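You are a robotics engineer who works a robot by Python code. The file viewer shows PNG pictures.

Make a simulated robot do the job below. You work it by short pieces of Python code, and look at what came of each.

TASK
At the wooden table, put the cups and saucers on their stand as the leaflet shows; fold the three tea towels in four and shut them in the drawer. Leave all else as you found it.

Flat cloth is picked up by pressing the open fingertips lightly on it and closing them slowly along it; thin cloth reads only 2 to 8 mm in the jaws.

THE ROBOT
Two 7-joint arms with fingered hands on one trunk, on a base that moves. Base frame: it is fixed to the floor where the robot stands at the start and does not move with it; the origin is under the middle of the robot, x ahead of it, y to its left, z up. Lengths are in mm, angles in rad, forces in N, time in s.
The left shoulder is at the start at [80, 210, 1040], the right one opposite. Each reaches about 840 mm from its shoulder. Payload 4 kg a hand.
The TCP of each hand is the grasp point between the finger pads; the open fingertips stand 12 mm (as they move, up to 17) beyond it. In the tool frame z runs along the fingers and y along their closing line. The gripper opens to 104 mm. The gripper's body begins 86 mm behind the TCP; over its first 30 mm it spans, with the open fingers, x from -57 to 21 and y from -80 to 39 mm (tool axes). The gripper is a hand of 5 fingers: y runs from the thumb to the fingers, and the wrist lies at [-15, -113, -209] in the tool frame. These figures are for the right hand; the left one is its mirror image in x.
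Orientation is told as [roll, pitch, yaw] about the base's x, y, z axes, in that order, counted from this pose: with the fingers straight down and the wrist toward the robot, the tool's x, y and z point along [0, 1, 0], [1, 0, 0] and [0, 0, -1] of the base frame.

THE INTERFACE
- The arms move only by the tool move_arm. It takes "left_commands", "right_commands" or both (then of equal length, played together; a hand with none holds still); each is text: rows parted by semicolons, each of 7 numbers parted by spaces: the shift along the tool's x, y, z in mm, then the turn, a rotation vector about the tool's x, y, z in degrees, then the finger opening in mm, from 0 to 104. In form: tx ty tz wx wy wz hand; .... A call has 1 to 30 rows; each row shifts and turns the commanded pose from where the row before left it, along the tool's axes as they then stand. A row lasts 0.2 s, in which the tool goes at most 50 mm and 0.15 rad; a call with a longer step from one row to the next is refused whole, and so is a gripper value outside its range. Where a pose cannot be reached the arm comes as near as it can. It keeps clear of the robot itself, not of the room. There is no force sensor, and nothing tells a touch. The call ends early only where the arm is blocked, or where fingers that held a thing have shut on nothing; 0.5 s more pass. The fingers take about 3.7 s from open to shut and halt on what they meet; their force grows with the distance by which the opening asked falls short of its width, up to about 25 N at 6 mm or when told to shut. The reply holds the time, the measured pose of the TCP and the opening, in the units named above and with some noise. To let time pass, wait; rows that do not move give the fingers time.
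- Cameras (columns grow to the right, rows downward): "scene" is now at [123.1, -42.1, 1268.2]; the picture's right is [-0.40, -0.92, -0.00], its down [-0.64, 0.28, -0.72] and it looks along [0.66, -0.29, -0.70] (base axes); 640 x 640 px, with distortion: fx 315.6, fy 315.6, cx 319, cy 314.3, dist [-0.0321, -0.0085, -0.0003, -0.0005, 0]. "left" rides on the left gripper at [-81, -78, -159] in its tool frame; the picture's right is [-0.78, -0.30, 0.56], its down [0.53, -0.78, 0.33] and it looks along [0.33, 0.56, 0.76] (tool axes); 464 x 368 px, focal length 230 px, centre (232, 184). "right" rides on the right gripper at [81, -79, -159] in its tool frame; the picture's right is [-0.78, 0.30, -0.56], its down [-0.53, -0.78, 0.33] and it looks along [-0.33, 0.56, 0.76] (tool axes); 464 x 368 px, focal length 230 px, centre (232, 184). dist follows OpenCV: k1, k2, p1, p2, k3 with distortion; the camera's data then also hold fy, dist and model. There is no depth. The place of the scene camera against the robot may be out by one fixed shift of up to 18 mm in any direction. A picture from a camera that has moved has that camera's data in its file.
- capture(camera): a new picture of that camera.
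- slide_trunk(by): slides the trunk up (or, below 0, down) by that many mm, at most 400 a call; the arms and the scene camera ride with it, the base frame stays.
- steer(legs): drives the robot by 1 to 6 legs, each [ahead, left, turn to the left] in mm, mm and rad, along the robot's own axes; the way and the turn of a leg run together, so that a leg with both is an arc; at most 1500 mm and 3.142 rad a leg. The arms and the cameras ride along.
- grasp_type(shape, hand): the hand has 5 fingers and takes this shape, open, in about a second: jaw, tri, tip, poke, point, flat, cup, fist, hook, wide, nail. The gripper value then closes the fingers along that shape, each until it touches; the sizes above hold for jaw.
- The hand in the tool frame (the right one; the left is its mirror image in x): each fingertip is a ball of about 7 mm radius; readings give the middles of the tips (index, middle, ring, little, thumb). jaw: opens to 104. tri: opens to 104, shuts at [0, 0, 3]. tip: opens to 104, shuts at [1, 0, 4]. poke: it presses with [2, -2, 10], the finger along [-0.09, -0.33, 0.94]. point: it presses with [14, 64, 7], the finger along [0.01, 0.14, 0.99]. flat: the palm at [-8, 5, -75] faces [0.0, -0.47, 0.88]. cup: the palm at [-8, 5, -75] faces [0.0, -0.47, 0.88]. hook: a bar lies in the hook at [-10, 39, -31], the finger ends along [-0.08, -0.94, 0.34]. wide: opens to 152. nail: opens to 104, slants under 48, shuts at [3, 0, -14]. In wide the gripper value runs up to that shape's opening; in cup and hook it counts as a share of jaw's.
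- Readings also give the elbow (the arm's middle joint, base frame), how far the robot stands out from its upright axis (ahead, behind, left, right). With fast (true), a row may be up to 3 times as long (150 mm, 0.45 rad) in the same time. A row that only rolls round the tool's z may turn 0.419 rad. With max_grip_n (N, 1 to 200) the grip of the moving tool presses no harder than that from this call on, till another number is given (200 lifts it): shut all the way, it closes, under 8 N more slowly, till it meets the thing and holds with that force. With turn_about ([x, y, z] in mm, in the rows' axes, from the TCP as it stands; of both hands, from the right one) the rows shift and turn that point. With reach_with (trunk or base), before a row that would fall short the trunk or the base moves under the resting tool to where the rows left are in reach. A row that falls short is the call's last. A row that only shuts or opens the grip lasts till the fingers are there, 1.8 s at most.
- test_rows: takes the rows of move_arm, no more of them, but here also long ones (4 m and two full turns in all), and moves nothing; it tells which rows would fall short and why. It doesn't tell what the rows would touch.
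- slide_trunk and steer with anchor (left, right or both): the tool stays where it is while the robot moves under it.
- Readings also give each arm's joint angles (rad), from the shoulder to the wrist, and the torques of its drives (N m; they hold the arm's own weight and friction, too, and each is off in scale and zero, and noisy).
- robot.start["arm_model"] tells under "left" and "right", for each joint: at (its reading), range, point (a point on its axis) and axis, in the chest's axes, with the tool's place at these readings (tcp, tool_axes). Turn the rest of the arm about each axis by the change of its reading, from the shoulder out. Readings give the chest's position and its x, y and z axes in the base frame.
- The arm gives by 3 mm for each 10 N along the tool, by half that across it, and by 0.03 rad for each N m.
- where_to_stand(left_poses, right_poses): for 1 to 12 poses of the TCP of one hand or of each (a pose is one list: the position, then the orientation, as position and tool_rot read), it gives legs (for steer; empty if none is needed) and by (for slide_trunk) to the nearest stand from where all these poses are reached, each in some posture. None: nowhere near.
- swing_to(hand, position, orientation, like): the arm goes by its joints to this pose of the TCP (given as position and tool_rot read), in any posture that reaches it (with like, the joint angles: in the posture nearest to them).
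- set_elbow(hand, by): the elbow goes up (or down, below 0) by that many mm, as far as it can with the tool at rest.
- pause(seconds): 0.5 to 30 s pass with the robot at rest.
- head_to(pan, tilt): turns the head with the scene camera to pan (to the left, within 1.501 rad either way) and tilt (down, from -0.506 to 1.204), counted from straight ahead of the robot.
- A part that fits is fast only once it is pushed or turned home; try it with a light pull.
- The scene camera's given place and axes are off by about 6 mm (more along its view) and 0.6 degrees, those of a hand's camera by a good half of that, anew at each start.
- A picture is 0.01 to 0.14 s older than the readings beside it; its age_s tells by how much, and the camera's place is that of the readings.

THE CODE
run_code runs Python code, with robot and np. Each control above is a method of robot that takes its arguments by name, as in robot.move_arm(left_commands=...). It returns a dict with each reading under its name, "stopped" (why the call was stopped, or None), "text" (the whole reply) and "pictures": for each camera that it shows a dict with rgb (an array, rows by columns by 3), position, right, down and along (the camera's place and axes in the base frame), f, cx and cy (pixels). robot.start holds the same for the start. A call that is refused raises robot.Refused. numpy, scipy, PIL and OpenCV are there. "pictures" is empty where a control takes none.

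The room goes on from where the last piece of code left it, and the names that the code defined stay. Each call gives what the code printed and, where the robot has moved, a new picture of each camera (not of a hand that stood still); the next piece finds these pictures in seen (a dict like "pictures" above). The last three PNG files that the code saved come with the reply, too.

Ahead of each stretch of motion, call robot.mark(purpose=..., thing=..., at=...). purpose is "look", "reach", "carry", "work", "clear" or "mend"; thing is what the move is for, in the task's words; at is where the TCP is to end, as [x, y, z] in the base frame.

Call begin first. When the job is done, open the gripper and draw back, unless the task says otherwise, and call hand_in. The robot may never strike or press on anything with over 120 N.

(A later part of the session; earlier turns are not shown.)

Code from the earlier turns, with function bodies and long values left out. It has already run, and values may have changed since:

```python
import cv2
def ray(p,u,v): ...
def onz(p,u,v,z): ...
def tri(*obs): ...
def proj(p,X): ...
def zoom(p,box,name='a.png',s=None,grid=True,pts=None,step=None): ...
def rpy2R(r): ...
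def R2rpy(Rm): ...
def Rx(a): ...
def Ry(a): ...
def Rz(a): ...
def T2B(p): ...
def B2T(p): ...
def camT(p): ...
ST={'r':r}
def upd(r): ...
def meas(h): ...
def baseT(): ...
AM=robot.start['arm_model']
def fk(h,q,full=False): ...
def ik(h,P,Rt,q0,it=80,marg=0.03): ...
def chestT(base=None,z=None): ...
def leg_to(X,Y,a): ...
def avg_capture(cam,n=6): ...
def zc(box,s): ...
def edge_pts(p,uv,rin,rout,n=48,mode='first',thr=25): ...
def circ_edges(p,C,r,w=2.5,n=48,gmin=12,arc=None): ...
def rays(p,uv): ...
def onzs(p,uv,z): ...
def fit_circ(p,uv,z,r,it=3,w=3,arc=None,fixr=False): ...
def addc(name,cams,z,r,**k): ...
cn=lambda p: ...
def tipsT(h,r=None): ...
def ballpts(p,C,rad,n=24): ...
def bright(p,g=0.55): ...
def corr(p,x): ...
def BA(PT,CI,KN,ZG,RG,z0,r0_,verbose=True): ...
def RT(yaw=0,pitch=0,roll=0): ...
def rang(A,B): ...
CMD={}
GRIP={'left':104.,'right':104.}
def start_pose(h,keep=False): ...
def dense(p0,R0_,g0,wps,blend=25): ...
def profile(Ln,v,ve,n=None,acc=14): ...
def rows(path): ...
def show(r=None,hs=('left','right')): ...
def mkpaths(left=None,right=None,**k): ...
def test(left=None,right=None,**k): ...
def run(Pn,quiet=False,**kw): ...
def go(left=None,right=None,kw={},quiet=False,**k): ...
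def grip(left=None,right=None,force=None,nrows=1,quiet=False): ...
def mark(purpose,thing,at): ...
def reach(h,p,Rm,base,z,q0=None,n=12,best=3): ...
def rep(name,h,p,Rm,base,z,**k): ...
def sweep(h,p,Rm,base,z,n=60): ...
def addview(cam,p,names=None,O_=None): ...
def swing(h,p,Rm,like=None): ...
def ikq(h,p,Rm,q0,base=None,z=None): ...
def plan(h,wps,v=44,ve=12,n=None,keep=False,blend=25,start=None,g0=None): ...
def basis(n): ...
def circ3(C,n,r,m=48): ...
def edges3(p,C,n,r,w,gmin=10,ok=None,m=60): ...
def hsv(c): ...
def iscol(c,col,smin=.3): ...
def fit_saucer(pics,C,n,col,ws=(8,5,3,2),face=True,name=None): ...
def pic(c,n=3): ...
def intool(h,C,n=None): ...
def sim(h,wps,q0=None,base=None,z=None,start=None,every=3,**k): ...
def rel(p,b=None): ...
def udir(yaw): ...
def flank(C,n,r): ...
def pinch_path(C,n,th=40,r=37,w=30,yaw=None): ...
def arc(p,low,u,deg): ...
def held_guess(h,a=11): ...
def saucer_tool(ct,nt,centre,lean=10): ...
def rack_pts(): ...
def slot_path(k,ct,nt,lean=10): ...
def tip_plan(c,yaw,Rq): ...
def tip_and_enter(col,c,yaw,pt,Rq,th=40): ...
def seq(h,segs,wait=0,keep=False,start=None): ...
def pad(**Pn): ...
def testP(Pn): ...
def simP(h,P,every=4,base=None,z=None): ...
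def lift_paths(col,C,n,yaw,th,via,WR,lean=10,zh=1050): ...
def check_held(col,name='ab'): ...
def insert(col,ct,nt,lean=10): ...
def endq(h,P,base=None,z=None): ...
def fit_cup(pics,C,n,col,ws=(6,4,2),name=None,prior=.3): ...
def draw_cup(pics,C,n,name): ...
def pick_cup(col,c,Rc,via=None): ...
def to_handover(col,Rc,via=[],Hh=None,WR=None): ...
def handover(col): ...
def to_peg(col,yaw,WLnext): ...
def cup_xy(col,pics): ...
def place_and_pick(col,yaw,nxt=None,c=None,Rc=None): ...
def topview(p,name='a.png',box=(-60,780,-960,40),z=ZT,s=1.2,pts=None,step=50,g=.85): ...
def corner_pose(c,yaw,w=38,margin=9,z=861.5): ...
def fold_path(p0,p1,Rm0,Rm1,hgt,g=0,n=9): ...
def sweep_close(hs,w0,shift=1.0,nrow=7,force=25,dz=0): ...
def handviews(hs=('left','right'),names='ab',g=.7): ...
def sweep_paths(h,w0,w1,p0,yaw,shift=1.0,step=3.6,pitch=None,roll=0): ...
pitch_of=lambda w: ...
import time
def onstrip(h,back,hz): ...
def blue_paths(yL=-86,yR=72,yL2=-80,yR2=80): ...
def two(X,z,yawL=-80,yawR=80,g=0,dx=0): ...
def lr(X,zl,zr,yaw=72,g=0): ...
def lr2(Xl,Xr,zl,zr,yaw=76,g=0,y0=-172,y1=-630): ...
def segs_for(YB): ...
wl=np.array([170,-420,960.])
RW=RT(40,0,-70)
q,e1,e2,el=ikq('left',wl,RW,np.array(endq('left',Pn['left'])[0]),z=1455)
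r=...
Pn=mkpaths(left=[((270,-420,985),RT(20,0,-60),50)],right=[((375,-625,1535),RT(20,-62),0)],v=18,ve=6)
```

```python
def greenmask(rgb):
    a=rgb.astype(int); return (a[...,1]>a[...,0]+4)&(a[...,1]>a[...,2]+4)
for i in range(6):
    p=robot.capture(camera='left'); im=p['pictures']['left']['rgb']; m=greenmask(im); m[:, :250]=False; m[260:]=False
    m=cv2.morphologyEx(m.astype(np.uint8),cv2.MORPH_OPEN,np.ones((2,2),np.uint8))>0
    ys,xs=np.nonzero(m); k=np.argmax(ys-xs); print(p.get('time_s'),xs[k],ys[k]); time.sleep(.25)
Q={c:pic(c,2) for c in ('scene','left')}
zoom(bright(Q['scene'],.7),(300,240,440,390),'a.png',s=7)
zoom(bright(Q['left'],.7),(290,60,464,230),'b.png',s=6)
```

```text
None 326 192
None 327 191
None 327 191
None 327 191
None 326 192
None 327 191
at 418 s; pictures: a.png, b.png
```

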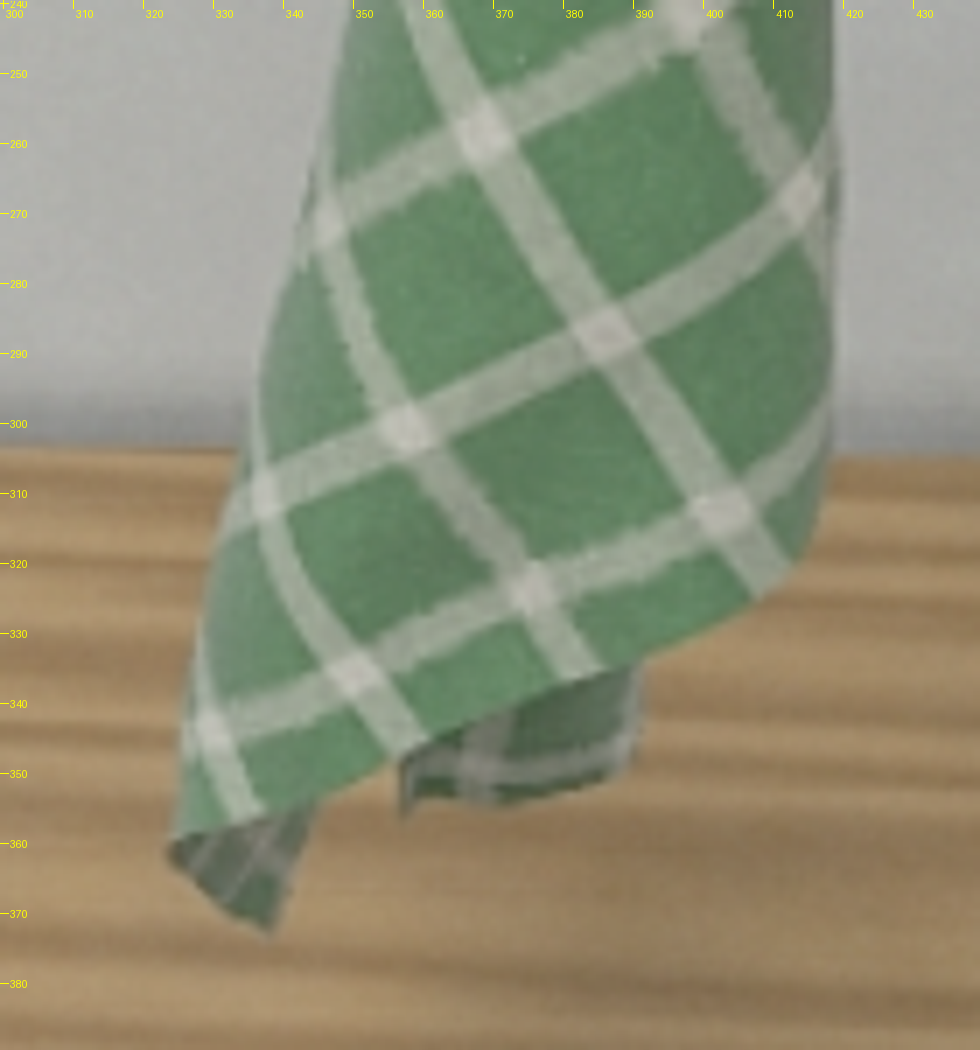

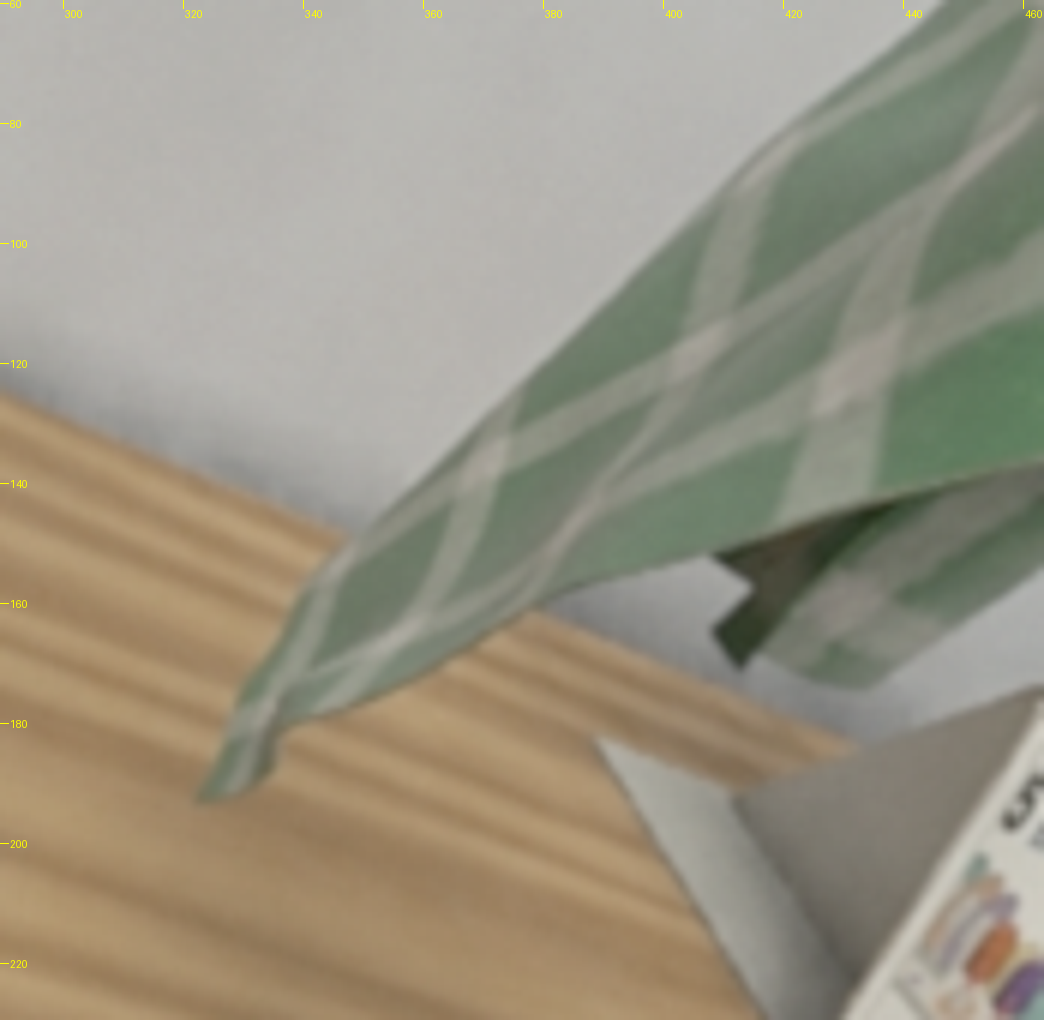

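```python
Q={c:pic(c,5) for c in ('scene','left')}; S,L=Q['scene'],Q['left']
for nm,a,b in [('tip',(338,373),(322.5,193)),('e1',(331.5,368),(334,187.5)),('e2',(326.5,364),(350,176)),('bend',(323,361),(358,172)),('e3',(335,356),(379,158.5)),('e4',(358.5,346),(427,146)),('x',(330,343.5),(389,143)),('D',(357,356),(413,170.5))]:
    X,e=tri((S,*a),(L,*b)); print(nm,X.round(1),e)
zoom(bright(S,.6),(315,335,365,380),'a.png',s=18,step=5)
zoom(bright(L,.7),(310,125,400,205),'b.png',s=11,step=5)
```

```text
tip [ 392.7 -573.5  946.7] [0.7, 0.7]
e1 [ 375.  -558.2  980.4] [5.2, 5.2]
e2 [ 359.7 -546.3 1013.2] [5.0, 5.0]
bend [ 352.5 -539.5 1028. ] [7.4, 7.4]
e3 [ 363.4 -562.4 1040. ] [1.8, 1.8]
e4 [ 372.6 -608.4 1066.1] [1.6, 1.6]
x [ 370.  -554.4 1062. ] [8.5, 8.5]
D [ 361.3 -607.8 1043.3] [1.7, 1.7]
at 418 s; pictures: a.png, b.png
```

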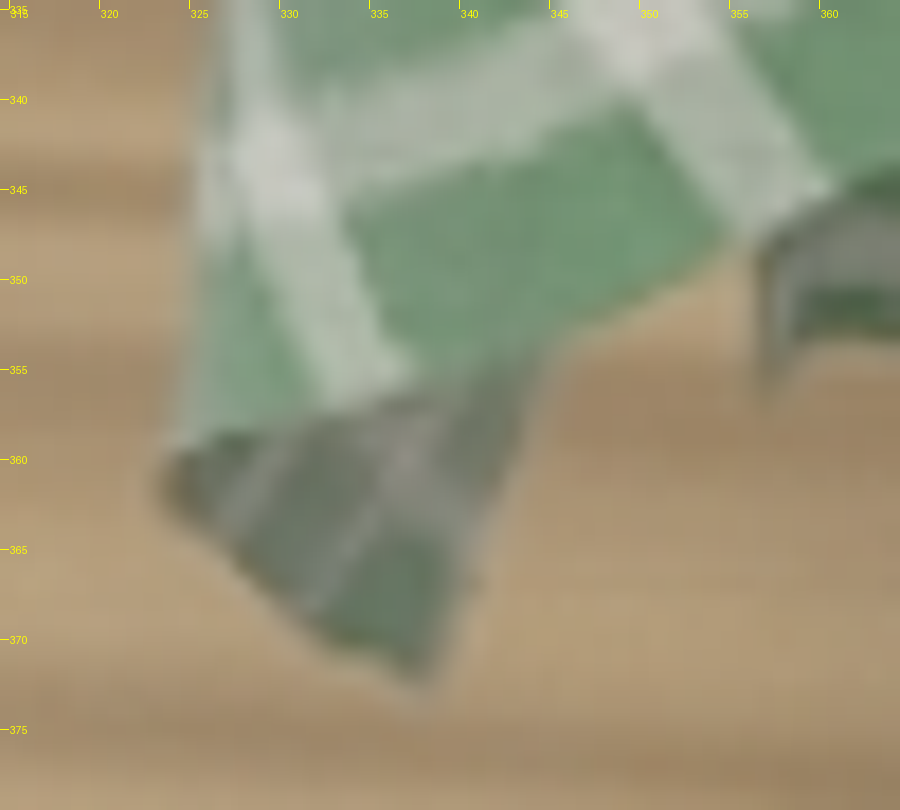

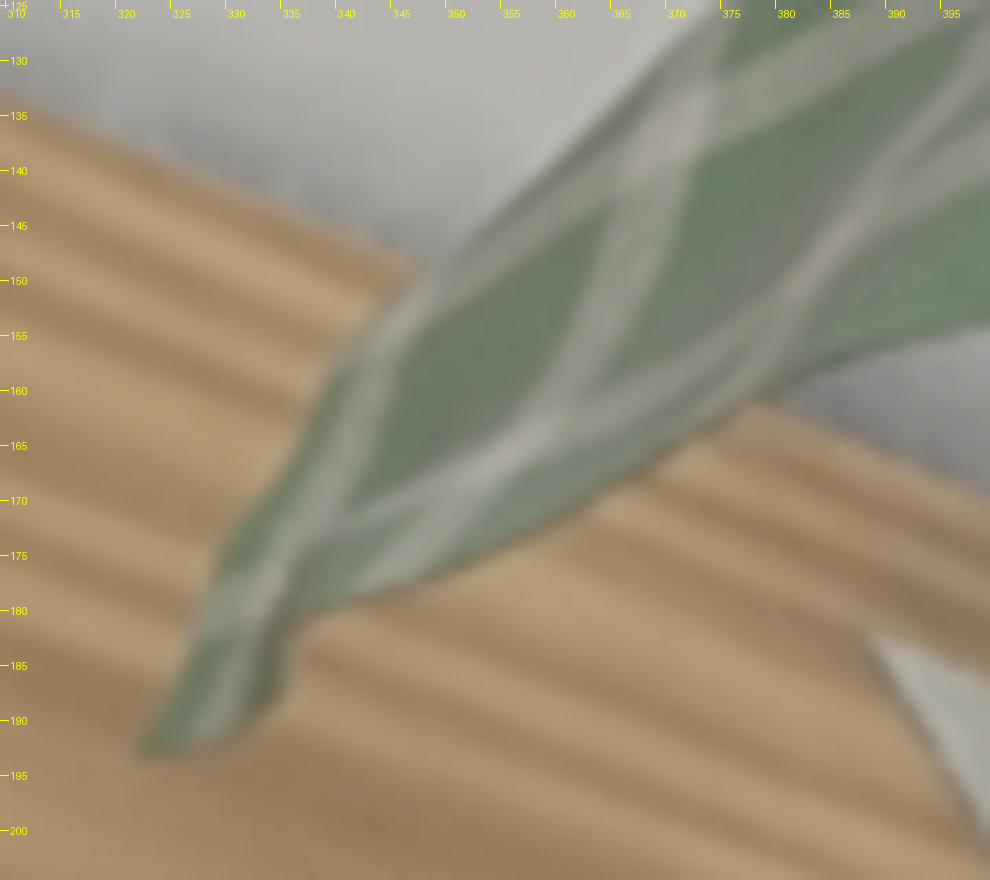

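```python
def epi(pa,u,v,pb,zs):
    o,d=ray(pa,u,v); return [(z,(o+d*(z-o[2])/d[2]).round(0).tolist(),proj(pb,(o+d*(z-o[2])/d[2])[None])[0].round(1).tolist()) for z in zs]
for nm,uv in [('s1',(331.5,368.5)),('s2',(326.5,364)),('bend',(323,361)),('sh1',(340,363.5)),('sh2',(345,353)),('cross',(336.5,360))]:
    print(nm,epi(S,*uv,L,(950,960,970,980,990,1000)))
```

```text
s1 [(950, [404.0, -558.0, 950.0], [313.2, 182.2]), (960, [396.0, -558.0, 960.0], [318.8, 181.7]), (970, [388.0, -557.0, 970.0], [324.8, 181.1]), (980, [380.0, -557.0, 980.0], [331.4, 180.4]), (990, [372.0, -556.0, 990.0], [338.5, 179.7]), (1000, [364.0, -556.0, 1000.0], [346.2, 178.9])]
s2 [(950, [418.0, -546.0, 950.0], [304.5, 173.4]), (960, [409.0, -546.0, 960.0], [309.8, 172.6]), (970, [401.0, -546.0, 970.0], [315.5, 171.8]), (980, [393.0, -545.0, 980.0], [321.7, 171.0]), (990, [385.0, -545.0, 990.0], [328.4, 170.0]), (1000, [377.0, -545.0, 1000.0], [335.8, 169.0])]
bend [(950, [427.0, -538.0, 950.0], [298.5, 167.4]), (960, [418.0, -538.0, 960.0], [303.6, 166.6]), (970, [410.0, -538.0, 970.0], [309.1, 165.6]), (980, [402.0, -537.0, 980.0], [315.1, 164.6]), (990, [393.0, -537.0, 990.0], [321.6, 163.6]), (1000, [385.0, -537.0, 1000.0], [328.6, 162.4])]
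sh1 [(950, [420.0, -579.0, 950.0], [322.1, 178.8]), (960, [411.0, -578.0, 960.0], [327.6, 178.1]), (970, [403.0, -577.0, 970.0], [333.5, 177.5]), (980, [395.0, -576.0, 980.0], [340.0, 176.8]), (990, [387.0, -576.0, 990.0], [346.9, 176.0]), (1000, [378.0, -575.0, 1000.0], [354.5, 175.2])]
sh2 [(950, [453.0, -592.0, 950.0], [323.6, 166.6]), (960, [445.0, -591.0, 960.0], [328.8, 165.8]), (970, [436.0, -590.0, 970.0], [334.3, 164.9]), (980, [427.0, -589.0, 980.0], [340.2, 164.0]), (990, [418.0, -588.0, 990.0], [346.6, 163.0]), (1000, [409.0, -587.0, 1000.0], [353.6, 161.9])]
cross [(950, [430.0, -571.0, 950.0], [316.0, 172.3]), (960, [422.0, -570.0, 960.0], [321.3, 171.5]), (970, [414.0, -569.0, 970.0], [327.0, 170.7]), (980, [405.0, -569.0, 980.0], [333.2, 169.9]), (990, [397.0, -568.0, 990.0], [339.9, 169.0]), (1000, [388.0, -567.0, 1000.0], [347.1, 168.0])]
at 418 s; pictures: none, as the robot has not moved
```

```python
RG=RT(66,0,-88); zG=RG[:,2]; print(RG.round(2))
gC=np.array([397,-571.5,977.])
P=seq('left',[([(gC-zG*85,RG,46),(gC-zG*40,RG,46)],dict(v=30,ve=10))])
simP('left',P+plan('left',[(gC,RG,46)],start=P[-1][:2])[1:],every=3); testP({'left':P})
```

```text
[[-0.   0.4  0.9]
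 [ 0.   0.9 -0.4]
 [-1.   0.  -0. ]]
   l 2 [ 281. -446.  984.] q [0.3, -0.26, -0.26, 1.83, 0.81, -0.5, 0.34] el [-217. -351. 1030.] m 0.74 
   l 5 [ 295. -479.  983.] q [0.59, -0.36, -0.7, 1.72, 0.48, -0.08, 0.64] el [-229. -384. 1039.] m 0.80 
   l 8 [ 308. -511.  981.] q [1.01, -0.51, -1.1, 1.51, 0.42, 0.29, 0.61] el [-220. -448. 1057.] m 0.64 
   l 11 [ 335. -544.  979.] q [1.35, -0.59, -1.42, 1.21, 0.41, 0.62, 0.61] el [-178. -488. 1067.] m 0.52 
   l 14 [ 371. -560.  978.] q [1.58, -0.63, -1.6, 1.06, 0.35, 0.64, 0.63] el [-139. -502. 1071.] m 0.28 
   l 16 [ 397. -572.  977.] q [1.74, -0.66, -1.7, 0.93, 0.3, 0.67, 0.64] el [-110. -510. 1077.] m 0.12 
14 rows: every row is in reach
at 418 s; pictures: scene
```

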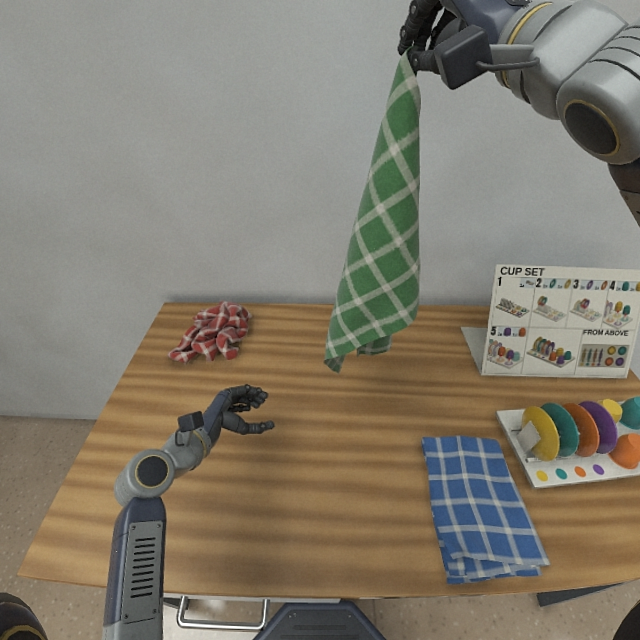

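```python
o=reach('left',gC-zG*70,RG,baseT(),1314,n=60,best=60,q0=np.array([0,.7,0,1.3,0,0,0]))
o=[a for a in o if a[0]>.3 and a[1][1]>0]; o.sort(key=lambda a:a[2][1]); last=None
after=[(gC,RG,46),((380,-420,1080),RT(45,-10,-55),0),((340,-215,1190),RT(0,-45,0),0),((340,-215,900),RT(-10,-20,0),0)]
def endq0(h,P,q):
    rg=np.array(AM[h]['range']); mm=9; em=0; dq=0
    for p,Rm,g in P[1:]:
        q2,e1,e2,el=ikq(h,p,Rm,q); dq=max(dq,np.abs(q2-q).max()); q=q2; mm=min(mm,(q-rg[:,0]).min(),(rg[:,1]-q).min()); em=max(em,e1)
    return np.round(q,2).tolist(),round(float(mm),2),round(float(em),1),round(float(dq),2)
P2=plan('left',after,start=(gC-zG*70,RG))
for m,q,el in o:
    if last is None or np.linalg.norm(q-last)>.45: print('m %.2f'%m,np.round(q,2).tolist(),el.round(),'->',endq0('left',P2,q)); last=q
```

```text
m 0.57 [-1.3, 0.16, 0.57, 1.22, 1.37, 0.98, 0.22] [-125. -361. 1015.] -> ([1.0, 1.48, -2.52, 1.47, 2.26, 0.45, -0.47], 0.03, 11.7, 1.9)
m 0.93 [-0.94, 0.14, 0.13, 1.22, 1.46, 1.04, 0.2] [-112. -347. 1014.] -> ([1.0, 1.48, -2.52, 1.47, 2.26, 0.45, -0.47], 0.03, 11.7, 1.51)
m 0.92 [-0.63, 0.15, -0.24, 1.22, 1.53, 1.08, 0.2] [-101. -337. 1014.] -> ([1.0, 1.48, -2.52, 1.47, 2.26, 0.45, -0.47], 0.03, 11.7, 1.16)
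m 0.87 [-0.29, 0.17, -0.66, 1.22, 1.61, 1.14, 0.2] [ -86. -325. 1016.] -> ([1.0, 1.48, -2.52, 1.47, 2.26, 0.45, -0.47], 0.03, 11.7, 0.71)
m 0.78 [-0.01, 0.24, -1.07, 1.22, 1.74, 1.23, 0.21] [ -61. -309. 1020.] -> ([1.0, 1.48, -2.52, 1.47, 2.26, 0.45, -0.47], 0.03, 11.7, 0.55)
m 0.62 [0.15, 0.4, -1.45, 1.22, 1.96, 1.39, 0.26] [ -14. -289. 1037.] -> ([1.0, 1.48, -2.52, 1.47, 2.26, 0.45, -0.47], 0.03, 11.7, 0.6)
at 418 s; pictures: none, as the robot has not moved
```

```python
RG=RT(60,0,-86); zG=RG[:,2]; pre=gC-zG*85
q0=np.array(ST['r']['left_joint angles']); q1,e1,e2,el=ikq('left',pre,RG,np.array([0.1,0.33,-1.3,1.25,1.9,1.25,0.25])); print(q1.round(2),e1,el.round())
c,Rc=chestT()
for t in np.linspace(0,1,7):
    f=fk('left',q0+(q1-q0)*t); p=c+Rc@f[0]; print(round(t,2),p.round(),(Rc@f[1])[:,2].round(2),round(np.linalg.norm((p-gC)[:2])))
```

```text
[ 0.6  0.1 -1.5  1.4  1.7  1.   0.1] 0.21096048182397087 [-101. -289. 1017.]
0.0 [ 267. -417.  987.] [ 0.3 -0.8 -0.5] 202
0.17 [ 310. -463. 1029.] [ 0.4 -0.8 -0.3] 139
0.33 [ 336. -499. 1059.] [ 0.5 -0.8 -0.1] 95
0.5 [ 350. -523. 1069.] [ 0.6 -0.8 -0. ] 68
0.67 [ 352. -538. 1057.] [ 0.7 -0.7  0. ] 56
0.83 [ 344. -541. 1026.] [ 0.8 -0.6  0. ] 61
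1.0 [ 324. -529.  983.] [ 0.9 -0.5 -0.1] 85
at 418 s; pictures: none, as the robot has not moved
```

```python
for pp,Rp,seed in (((300,-470,975),RT(40,0,-72),[0.5,0.3,-1.2,1.5,1.7,.5,0.2]),((330,-440,975),RT(30,0,-65),[0.4,0.3,-.9,1.5,1.5,-.3,0.1]),((340,-450,975),RT(35,0,-72),[0.2,0.25,-.6,1.5,1.0,-.3,0.1])):
    q1,e1,e2,el=ikq('left',pp,Rp,np.array(seed)); print(q1.round(2),round(e1,1),el.round())
    print('   ',[(c+Rc@fk('left',q0+(q1-q0)*t)[0]).round().tolist() for t in (.25,.5,.75)])
    print('   ',endq0('left',plan('left',[(gC-zG*60,RG,46),(gC,RG,46)],start=(np.array(pp,float),Rp),v=20),q1))
```

```text
[-0.5 -0.2  0.1  1.7  2.6  0.2 -1.2] 0.0 [-203. -292. 1026.]
    [[285.0, -455.0, 1047.0], [300.0, -458.0, 1074.0], [311.0, -454.0, 1047.0]]
    ([-0.27, 0.36, -0.68, 1.04, 1.71, 0.98, 0.21], 0.51, 0.1, 0.38)
[ 0.8 -0.1 -0.7  1.7  0.7 -0.6  0.4] 0.3 [-164. -350. 1017.]
    [[284.0, -424.0, 983.0], [301.0, -430.0, 980.0], [316.0, -435.0, 978.0]]
    ([1.69, -0.63, -1.65, 1.04, 0.23, 0.49, 0.69], 0.17, 0.1, 0.11)
[ 0.4 -0.1 -0.4  1.6  0.8 -0.3  0.5] 0.0 [-170. -337. 1018.]
    [[290.0, -425.0, 983.0], [309.0, -433.0, 980.0], [326.0, -441.0, 977.0]]
    ([1.69, -0.72, -1.5, 1.04, -0.09, 0.48, 0.88], 0.17, 0.2, 0.32)
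at 418 s; pictures: none, as the robot has not moved
```

```python
pp=gC-zG*120+[8,14,-8]
o=reach('left',pp,RG,baseT(),1314,n=50,best=50,q0=np.array([.6,.4,-1.5,1.5,1.8,1,0.2]))
o=[a for a in o if a[0]>.25 and a[1][1]>0.1 and a[1][5]>0]; o.sort(key=lambda a:a[2][1]); last=None
for m,q,el in o:
    if last is None or np.linalg.norm(q-last)>.2:
        print('m %.2f'%m,np.round(q,2).tolist(),el.round(),[(c+Rc@fk('left',q0+(q-q0)*t)[0]).round().tolist() for t in (.35,.55,.75)])
        print('     ',endq0('left',plan('left',[(gC-zG*60,RG,46),(gC,RG,46)],start=(pp,RG),v=20),q)); last=q
```

```text
m 0.37 [1.25, 0.2, -2.19, 1.47, 1.67, 1.04, 0.18] [-117. -254. 1022.] [[342.0, -502.0, 1091.0], [352.0, -524.0, 1103.0], [344.0, -528.0, 1069.0]]
      ([1.81, -0.44, -2.11, 1.04, 0.87, 0.6, 0.36], 0.05, 0.2, 0.19)
m 0.47 [1.06, 0.27, -2.1, 1.47, 1.76, 1.11, 0.19] [ -96. -240. 1027.] [[343.0, -509.0, 1102.0], [352.0, -533.0, 1114.0], [343.0, -536.0, 1075.0]]
      ([1.8, -0.45, -2.07, 1.04, 0.83, 0.59, 0.38], 0.07, 0.2, 0.34)
m 0.50 [0.91, 0.35, -2.06, 1.47, 1.85, 1.2, 0.21] [ -70. -228. 1035.] [[344.0, -518.0, 1116.0], [350.0, -545.0, 1127.0], [342.0, -547.0, 1083.0]]
      ([-0.02, 0.52, -1.25, 1.04, 2.01, 1.17, 0.27], 0.63, 0.3, 0.25)
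m 0.50 [0.75, 0.47, -2.06, 1.47, 1.99, 1.33, 0.26] [ -31. -215. 1051.] [[343.0, -532.0, 1137.0], [347.0, -563.0, 1146.0], [338.0, -565.0, 1092.0]]
      ([0.02, 0.59, -1.41, 1.04, 2.13, 1.23, 0.31], 0.6, 0.0, 0.15)
m 0.42 [0.52, 0.69, -2.15, 1.47, 2.25, 1.55, 0.39] [  40. -213. 1089.] [[337.0, -561.0, 1173.0], [334.0, -603.0, 1174.0], [325.0, -604.0, 1099.0]]
      ([0.02, 0.75, -1.69, 1.04, 2.38, 1.36, 0.41], 0.48, 0.0, 0.09)
m 0.49 [0.7, 0.51, -2.07, 1.47, 2.03, 1.37, 0.28] [ -18. -213. 1056.] [[343.0, -536.0, 1143.0], [346.0, -569.0, 1152.0], [337.0, -572.0, 1094.0]]
      ([0.02, 0.62, -1.46, 1.04, 2.17, 1.25, 0.32], 0.58, 0.0, 0.13)
m 0.42 [0.52, 0.68, -2.14, 1.47, 2.24, 1.54, 0.39] [  38. -213. 1088.] [[338.0, -560.0, 1172.0], [334.0, -602.0, 1174.0], [325.0, -603.0, 1099.0]]
      ([0.02, 0.75, -1.69, 1.04, 2.38, 1.35, 0.41], 0.48, 0.0, 0.09)
m 0.49 [0.69, 0.52, -2.08, 1.47, 2.05, 1.39, 0.29] [ -13. -212. 1059.] [[343.0, -538.0, 1146.0], [345.0, -572.0, 1154.0], [336.0, -574.0, 1095.0]]
      ([0.03, 0.63, -1.48, 1.04, 2.19, 1.26, 0.33], 0.57, 0.0, 0.13)
at 418 s; pictures: none, as the robot has not moved
```

```python
for yw,pp in ((-30,(375,-640,1535)),(-30,(380,-700,1535)),(-40,(380,-700,1535))):
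    P=plan('right',[(pp,RT(yw,-62),0)],v=14); print(yw,pp,endq('right',P))
RG2=RT(15,0,-80); pp=np.array([405,-500,985.])
o=reach('left',pp,RG2,baseT(),1314,n=40,best=40,q0=np.array([.3,.4,-.8,1.2,.8,-.8,0.2]))
o=[a for a in o if a[0]>.25 and a[1][1]>0.1 and a[1][5]<0]; o.sort(key=lambda a:a[2][1]); last=None
for m,q,el in o:
    if last is None or np.linalg.norm(q-last)>.4:
        print('m %.2f'%m,np.round(q,2).tolist(),el.round(),[(c+Rc@fk('left',q0+(q-q0)*t)[0]).round().tolist() for t in (.35,.55,.75)])
        print('     ',endq0('left',plan('left',[((430,-625,977),RG2,46)]+after[1:],start=(pp,RG2),v=20),q)); last=q
```

```text
-30 (375, -640, 1535) ([0.22, 2.04, -1.24, 1.49, 0.18, -1.88, 1.16], np.float64(0.13), np.float64(0.0), np.float64(0.05), 1346)
-30 (380, -700, 1535) ([0.42, 1.99, -1.14, 1.59, 0.2, -1.8, 1.14], np.float64(0.17), np.float64(0.2), np.float64(0.04), 1345)
-40 (380, -700, 1535) ([0.3, 2.04, -1.26, 1.46, 0.14, -1.93, 1.15], np.float64(0.07), np.float64(0.2), np.float64(0.05), 1345)
m 1.14 [-0.22, 0.29, 0.29, 1.17, 1.41, -0.71, -0.12] [ -58. -347. 1021.] [[315.0, -432.0, 975.0], [344.0, -446.0, 975.0], [373.0, -466.0, 978.0]]
      ([0.02, 0.2, 0.56, 1.47, 0.67, -0.97, -0.99], 0.49, 0.2, 0.27)
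m 1.14 [0.03, 0.28, -0.06, 1.17, 1.5, -0.64, -0.11] [ -59. -323. 1020.] [[315.0, -446.0, 983.0], [342.0, -463.0, 983.0], [370.0, -479.0, 984.0]]
      ([0.24, 0.18, 0.29, 1.47, 0.7, -0.94, -0.95], 0.49, 0.2, 0.38)
m 1.14 [0.28, 0.3, -0.41, 1.17, 1.61, -0.56, -0.11] [ -57. -299. 1022.] [[317.0, -460.0, 994.0], [344.0, -478.0, 995.0], [370.0, -491.0, 993.0]]
      ([0.42, 0.18, 0.08, 1.47, 0.71, -0.92, -0.92], 0.49, 0.2, 0.54)
m 1.11 [0.5, 0.34, -0.74, 1.18, 1.75, -0.48, -0.12] [ -54. -273. 1026.] [[320.0, -474.0, 1010.0], [347.0, -494.0, 1014.0], [372.0, -504.0, 1008.0]]
      ([0.99, 1.48, -2.53, 1.47, 2.26, 0.46, -0.45], 0.03, 14.6, 0.46)
m 0.92 [0.66, 0.42, -1.03, 1.17, 1.94, -0.39, -0.18] [ -46. -244. 1035.] [[324.0, -489.0, 1031.0], [350.0, -511.0, 1038.0], [374.0, -518.0, 1026.0]]
      ([0.99, 1.48, -2.53, 1.47, 2.26, 0.46, -0.45], 0.03, 14.6, 0.35)
m 0.31 [0.58, 1.17, -2.26, 1.17, -1.51, -0.63, -1.85] [ 101. -156. 1210.] [[370.0, -458.0, 962.0], [431.0, -458.0, 1023.0], [445.0, -502.0, 1073.0]]
      ([1.0, 1.49, -2.54, 1.33, -1.44, -0.37, -2.97], 0.03, 33.0, 0.2)
m 0.57 [0.71, 0.99, -2.0, 1.17, -1.88, -0.42, -1.8] [  57. -144. 1157.] [[384.0, -394.0, 962.0], [448.0, -391.0, 1047.0], [458.0, -461.0, 1105.0]]
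      ([1.0, 1.49, -2.54, 1.33, -1.44, -0.37, -2.97], 0.03, 33.0, 0.42)
at 418 s; pictures: none, as the robot has not moved
```

```python
mark('mend','green tea towel',(378,-650,1535))
Pn=mkpaths(right=[((378,-650,1535),RT(-28,-62),0)],v=22,ve=8)
if testP(Pn): run(Pn)
mark('reach','green tea towel',(425,-635,977))
swing('left',(398,-500,983),RT(15,0,-80),like=[0.0,0.28,-0.03,1.2,1.5,-0.64,-0.11])
```

```text
14 rows: every row is in reach
t 421.0 stopped: None base [-200.062, -539.22, 0.01] chest z 1315.0
  right [ 378.3 -649.6 1535.8] rpy [ -0.1 -62.  -27.9] w 3.6 jaw elbow [ 155. -828. 1418.] q [0.23, 1.95, -1.13, 1.53, 0.07, -1.87, 1.06] err [0.3 0.4 0.8] 0.1
t 422.8 stopped: None base [-200.062, -539.22, 0.01] chest z 1313.7
  left [ 397.9 -499.5  983.1] rpy [-79.8   0.1  14.9] w 49.6 jaw elbow [ -68. -328. 1018.] q [0.03, 0.25, -0.04, 1.22, 1.48, -0.65, -0.09] err [-0.1  0.5  0.1] 0.2
at 423 s; pictures: scene, right, left
```

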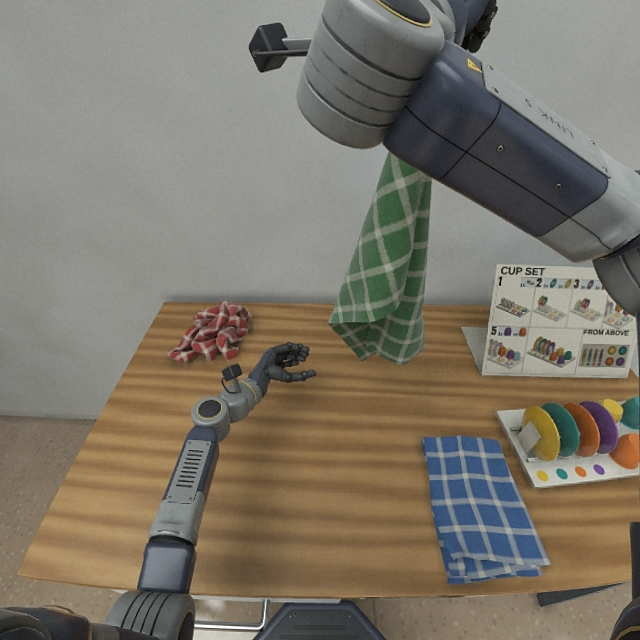

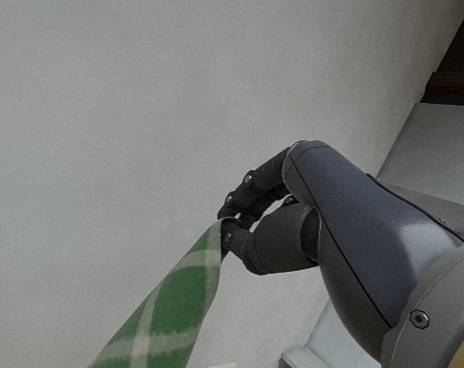

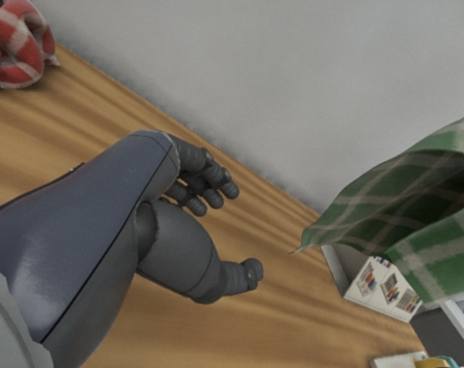

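```python
Q={c:pic(c,4) for c in ('scene','left')}; S,L=Q['scene'],Q['left']
zoom(bright(S,.6),(340,300,440,390),'a.png',s=10,step=5)
zoom(bright(L,.7),(220,60,420,240),'b.png',s=5)
```

```text
at 424 s; pictures: a.png, b.png
```

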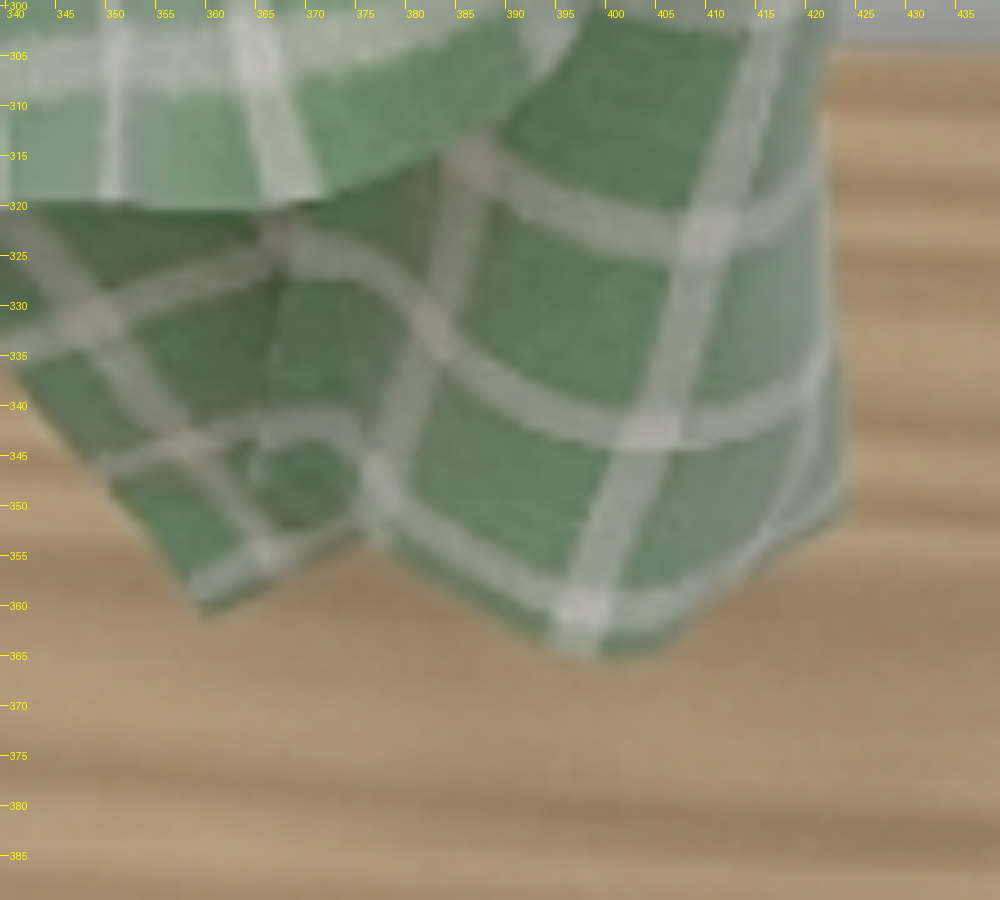

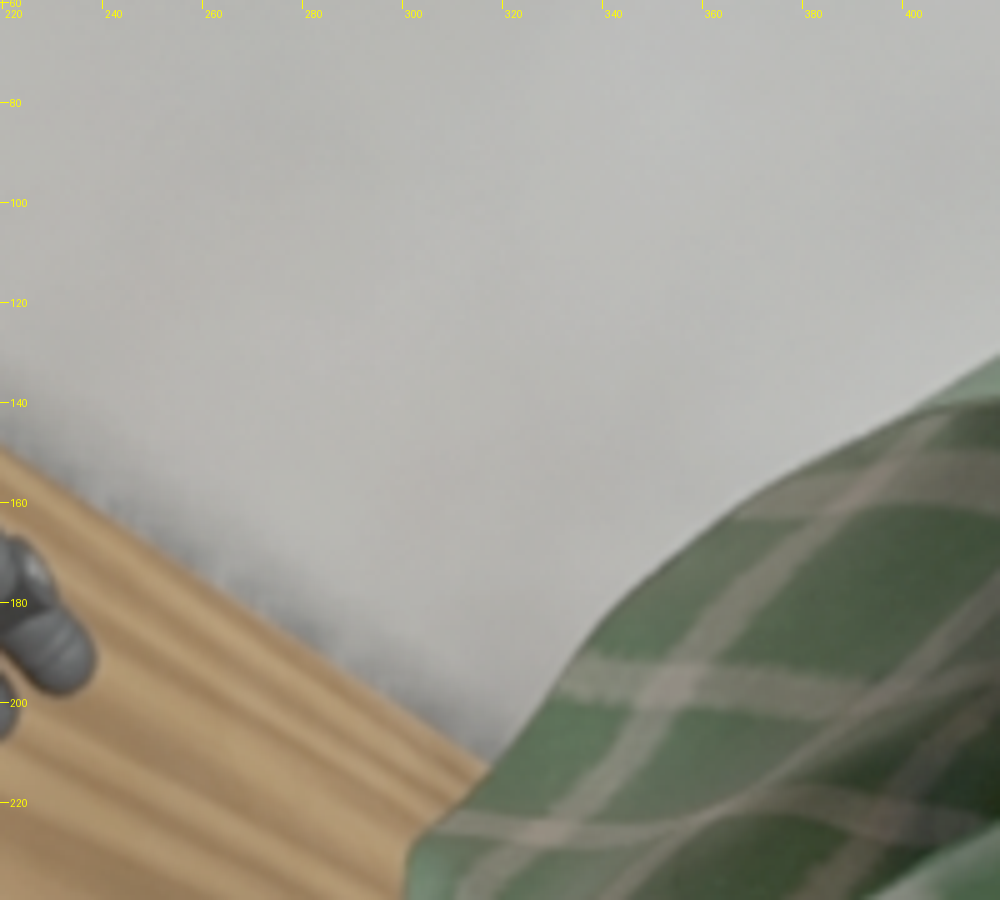

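```python
zoom(bright(S,.65),(310,140,450,380),'a.png',s=5,step=10)
zoom(bright(L,.65),(270,100,464,320),'b.png',s=5,step=10)
```

```text
at 424 s; pictures: a.png, b.png
```

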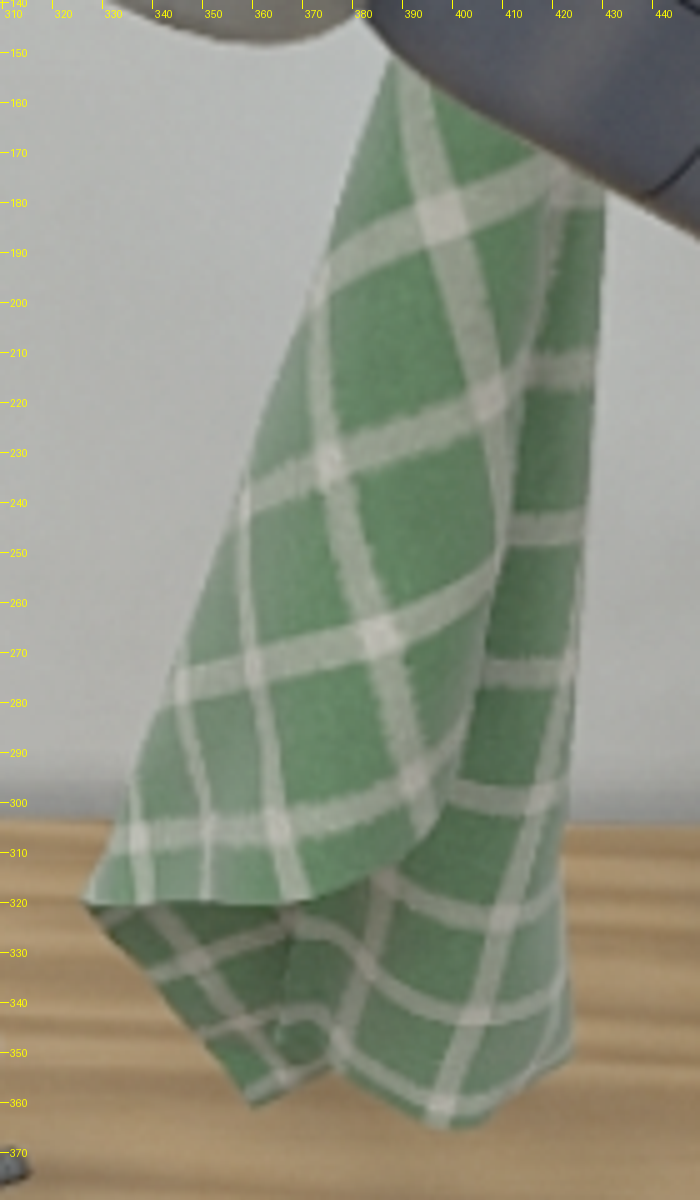

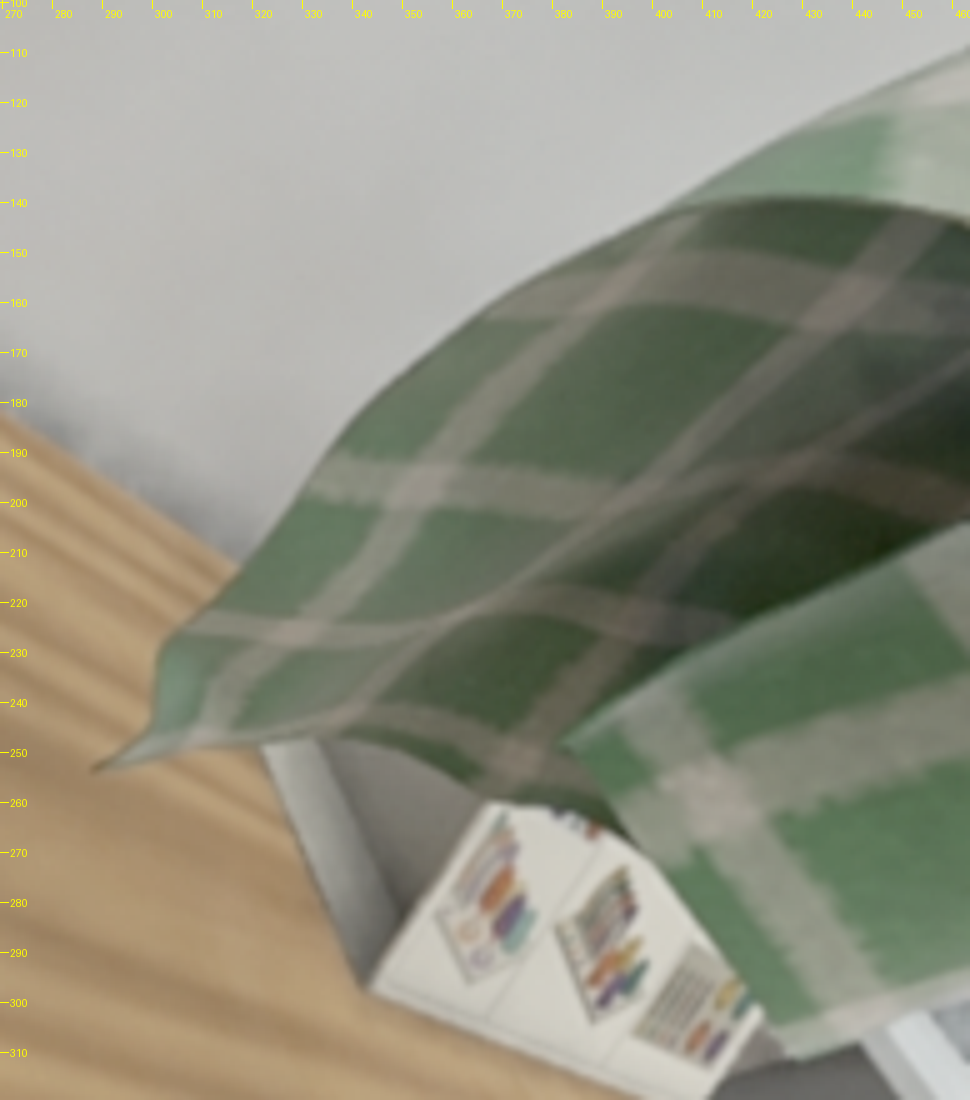

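```python
pts={}
for nm,a,b in [('tip',(360,361),(288,253.5)),('s2',(349.5,347),(305,224)),('s3',(339,335.5),(331,194)),('sh1',(367,356.5),(310,249)),('x1',(366,354.5),(312,243)),('x2',(358,344),(331,226)),('x3',(349,331.5),(353,197)),('s1',(358,358),(299,246))]:
    X,e=tri((S,*a),(L,*b)); pts[nm]=X; print(nm,X.round(1),e)
A_=np.array([pts[k] for k in ('tip','s2','sh1','x1','x2','s1')]); u_,s_,vt=np.linalg.svd(A_-A_.mean(0)); print(vt[2].round(2),s_.round(1))
```

```text
tip [ 430.7 -627.6  946.7] [0.1, 0.1]
s2 [ 433.7 -598.6  994. ] [0.6, 0.6]
s3 [ 427.  -571.2 1039.5] [1.2, 1.2]
sh1 [ 428.4 -641.8  968.7] [1.6, 1.6]
x1 [ 431.1 -638.8  974.7] [2.9, 2.9]
x2 [ 426.5 -616.3 1012.7] [0.8, 0.8]
x3 [ 427.6 -593.1 1050.8] [0.4, 0.4]
s1 [ 425.9 -620.3  966.6] [2.2, 2.2]
[-1.   0.1 -0. ] [56.1 28.   6.2]
at 424 s; pictures: none, as the robot has not moved
```

```python
RG=RT(4,0,-88); zG=RG[:,2]; gC=np.array([429,-630,977.])
mark('reach','green tea towel',gC)
P=seq('left',[([(gC-zG*60,RG,44),(gC,RG,44)],dict(v=24,ve=8))]); print(endq('left',P))
if testP({'left':P}):
    run({'left':P},quiet=True); handviews(('left',),'a')
    grip(left=0,force=14,nrows=2); handviews(('left',),'b')
```

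```text
([-0.26, 0.58, 0.03, 0.65, 1.95, -0.69, -0.54], np.float64(0.61), np.float64(0.1), np.float64(0.12), 1021)
8 rows: every row is in reach
t 428.2 stopped: None base [-200.062, -539.22, 0.01] chest z 1313.6
  left [ 429.4 -630.4  977.1] rpy [-88.1  -0.2   4.2] w 0.0 jaw elbow [  14. -367. 1049.] q [-0.26, 0.56, 0.05, 0.68, 1.93, -0.69, -0.53] err [ 0.4 -0.4  0.1] 0.3
   tips [[-3.3, 3.5, 4.4], [11.4, 1.2, 3.6], [27.9, -0.2, 0.7], [42.9, 2.6, -12.2], [1.0, -9.9, 4.0]]
at 428 s; pictures: scene, left, a.png, b.png
```

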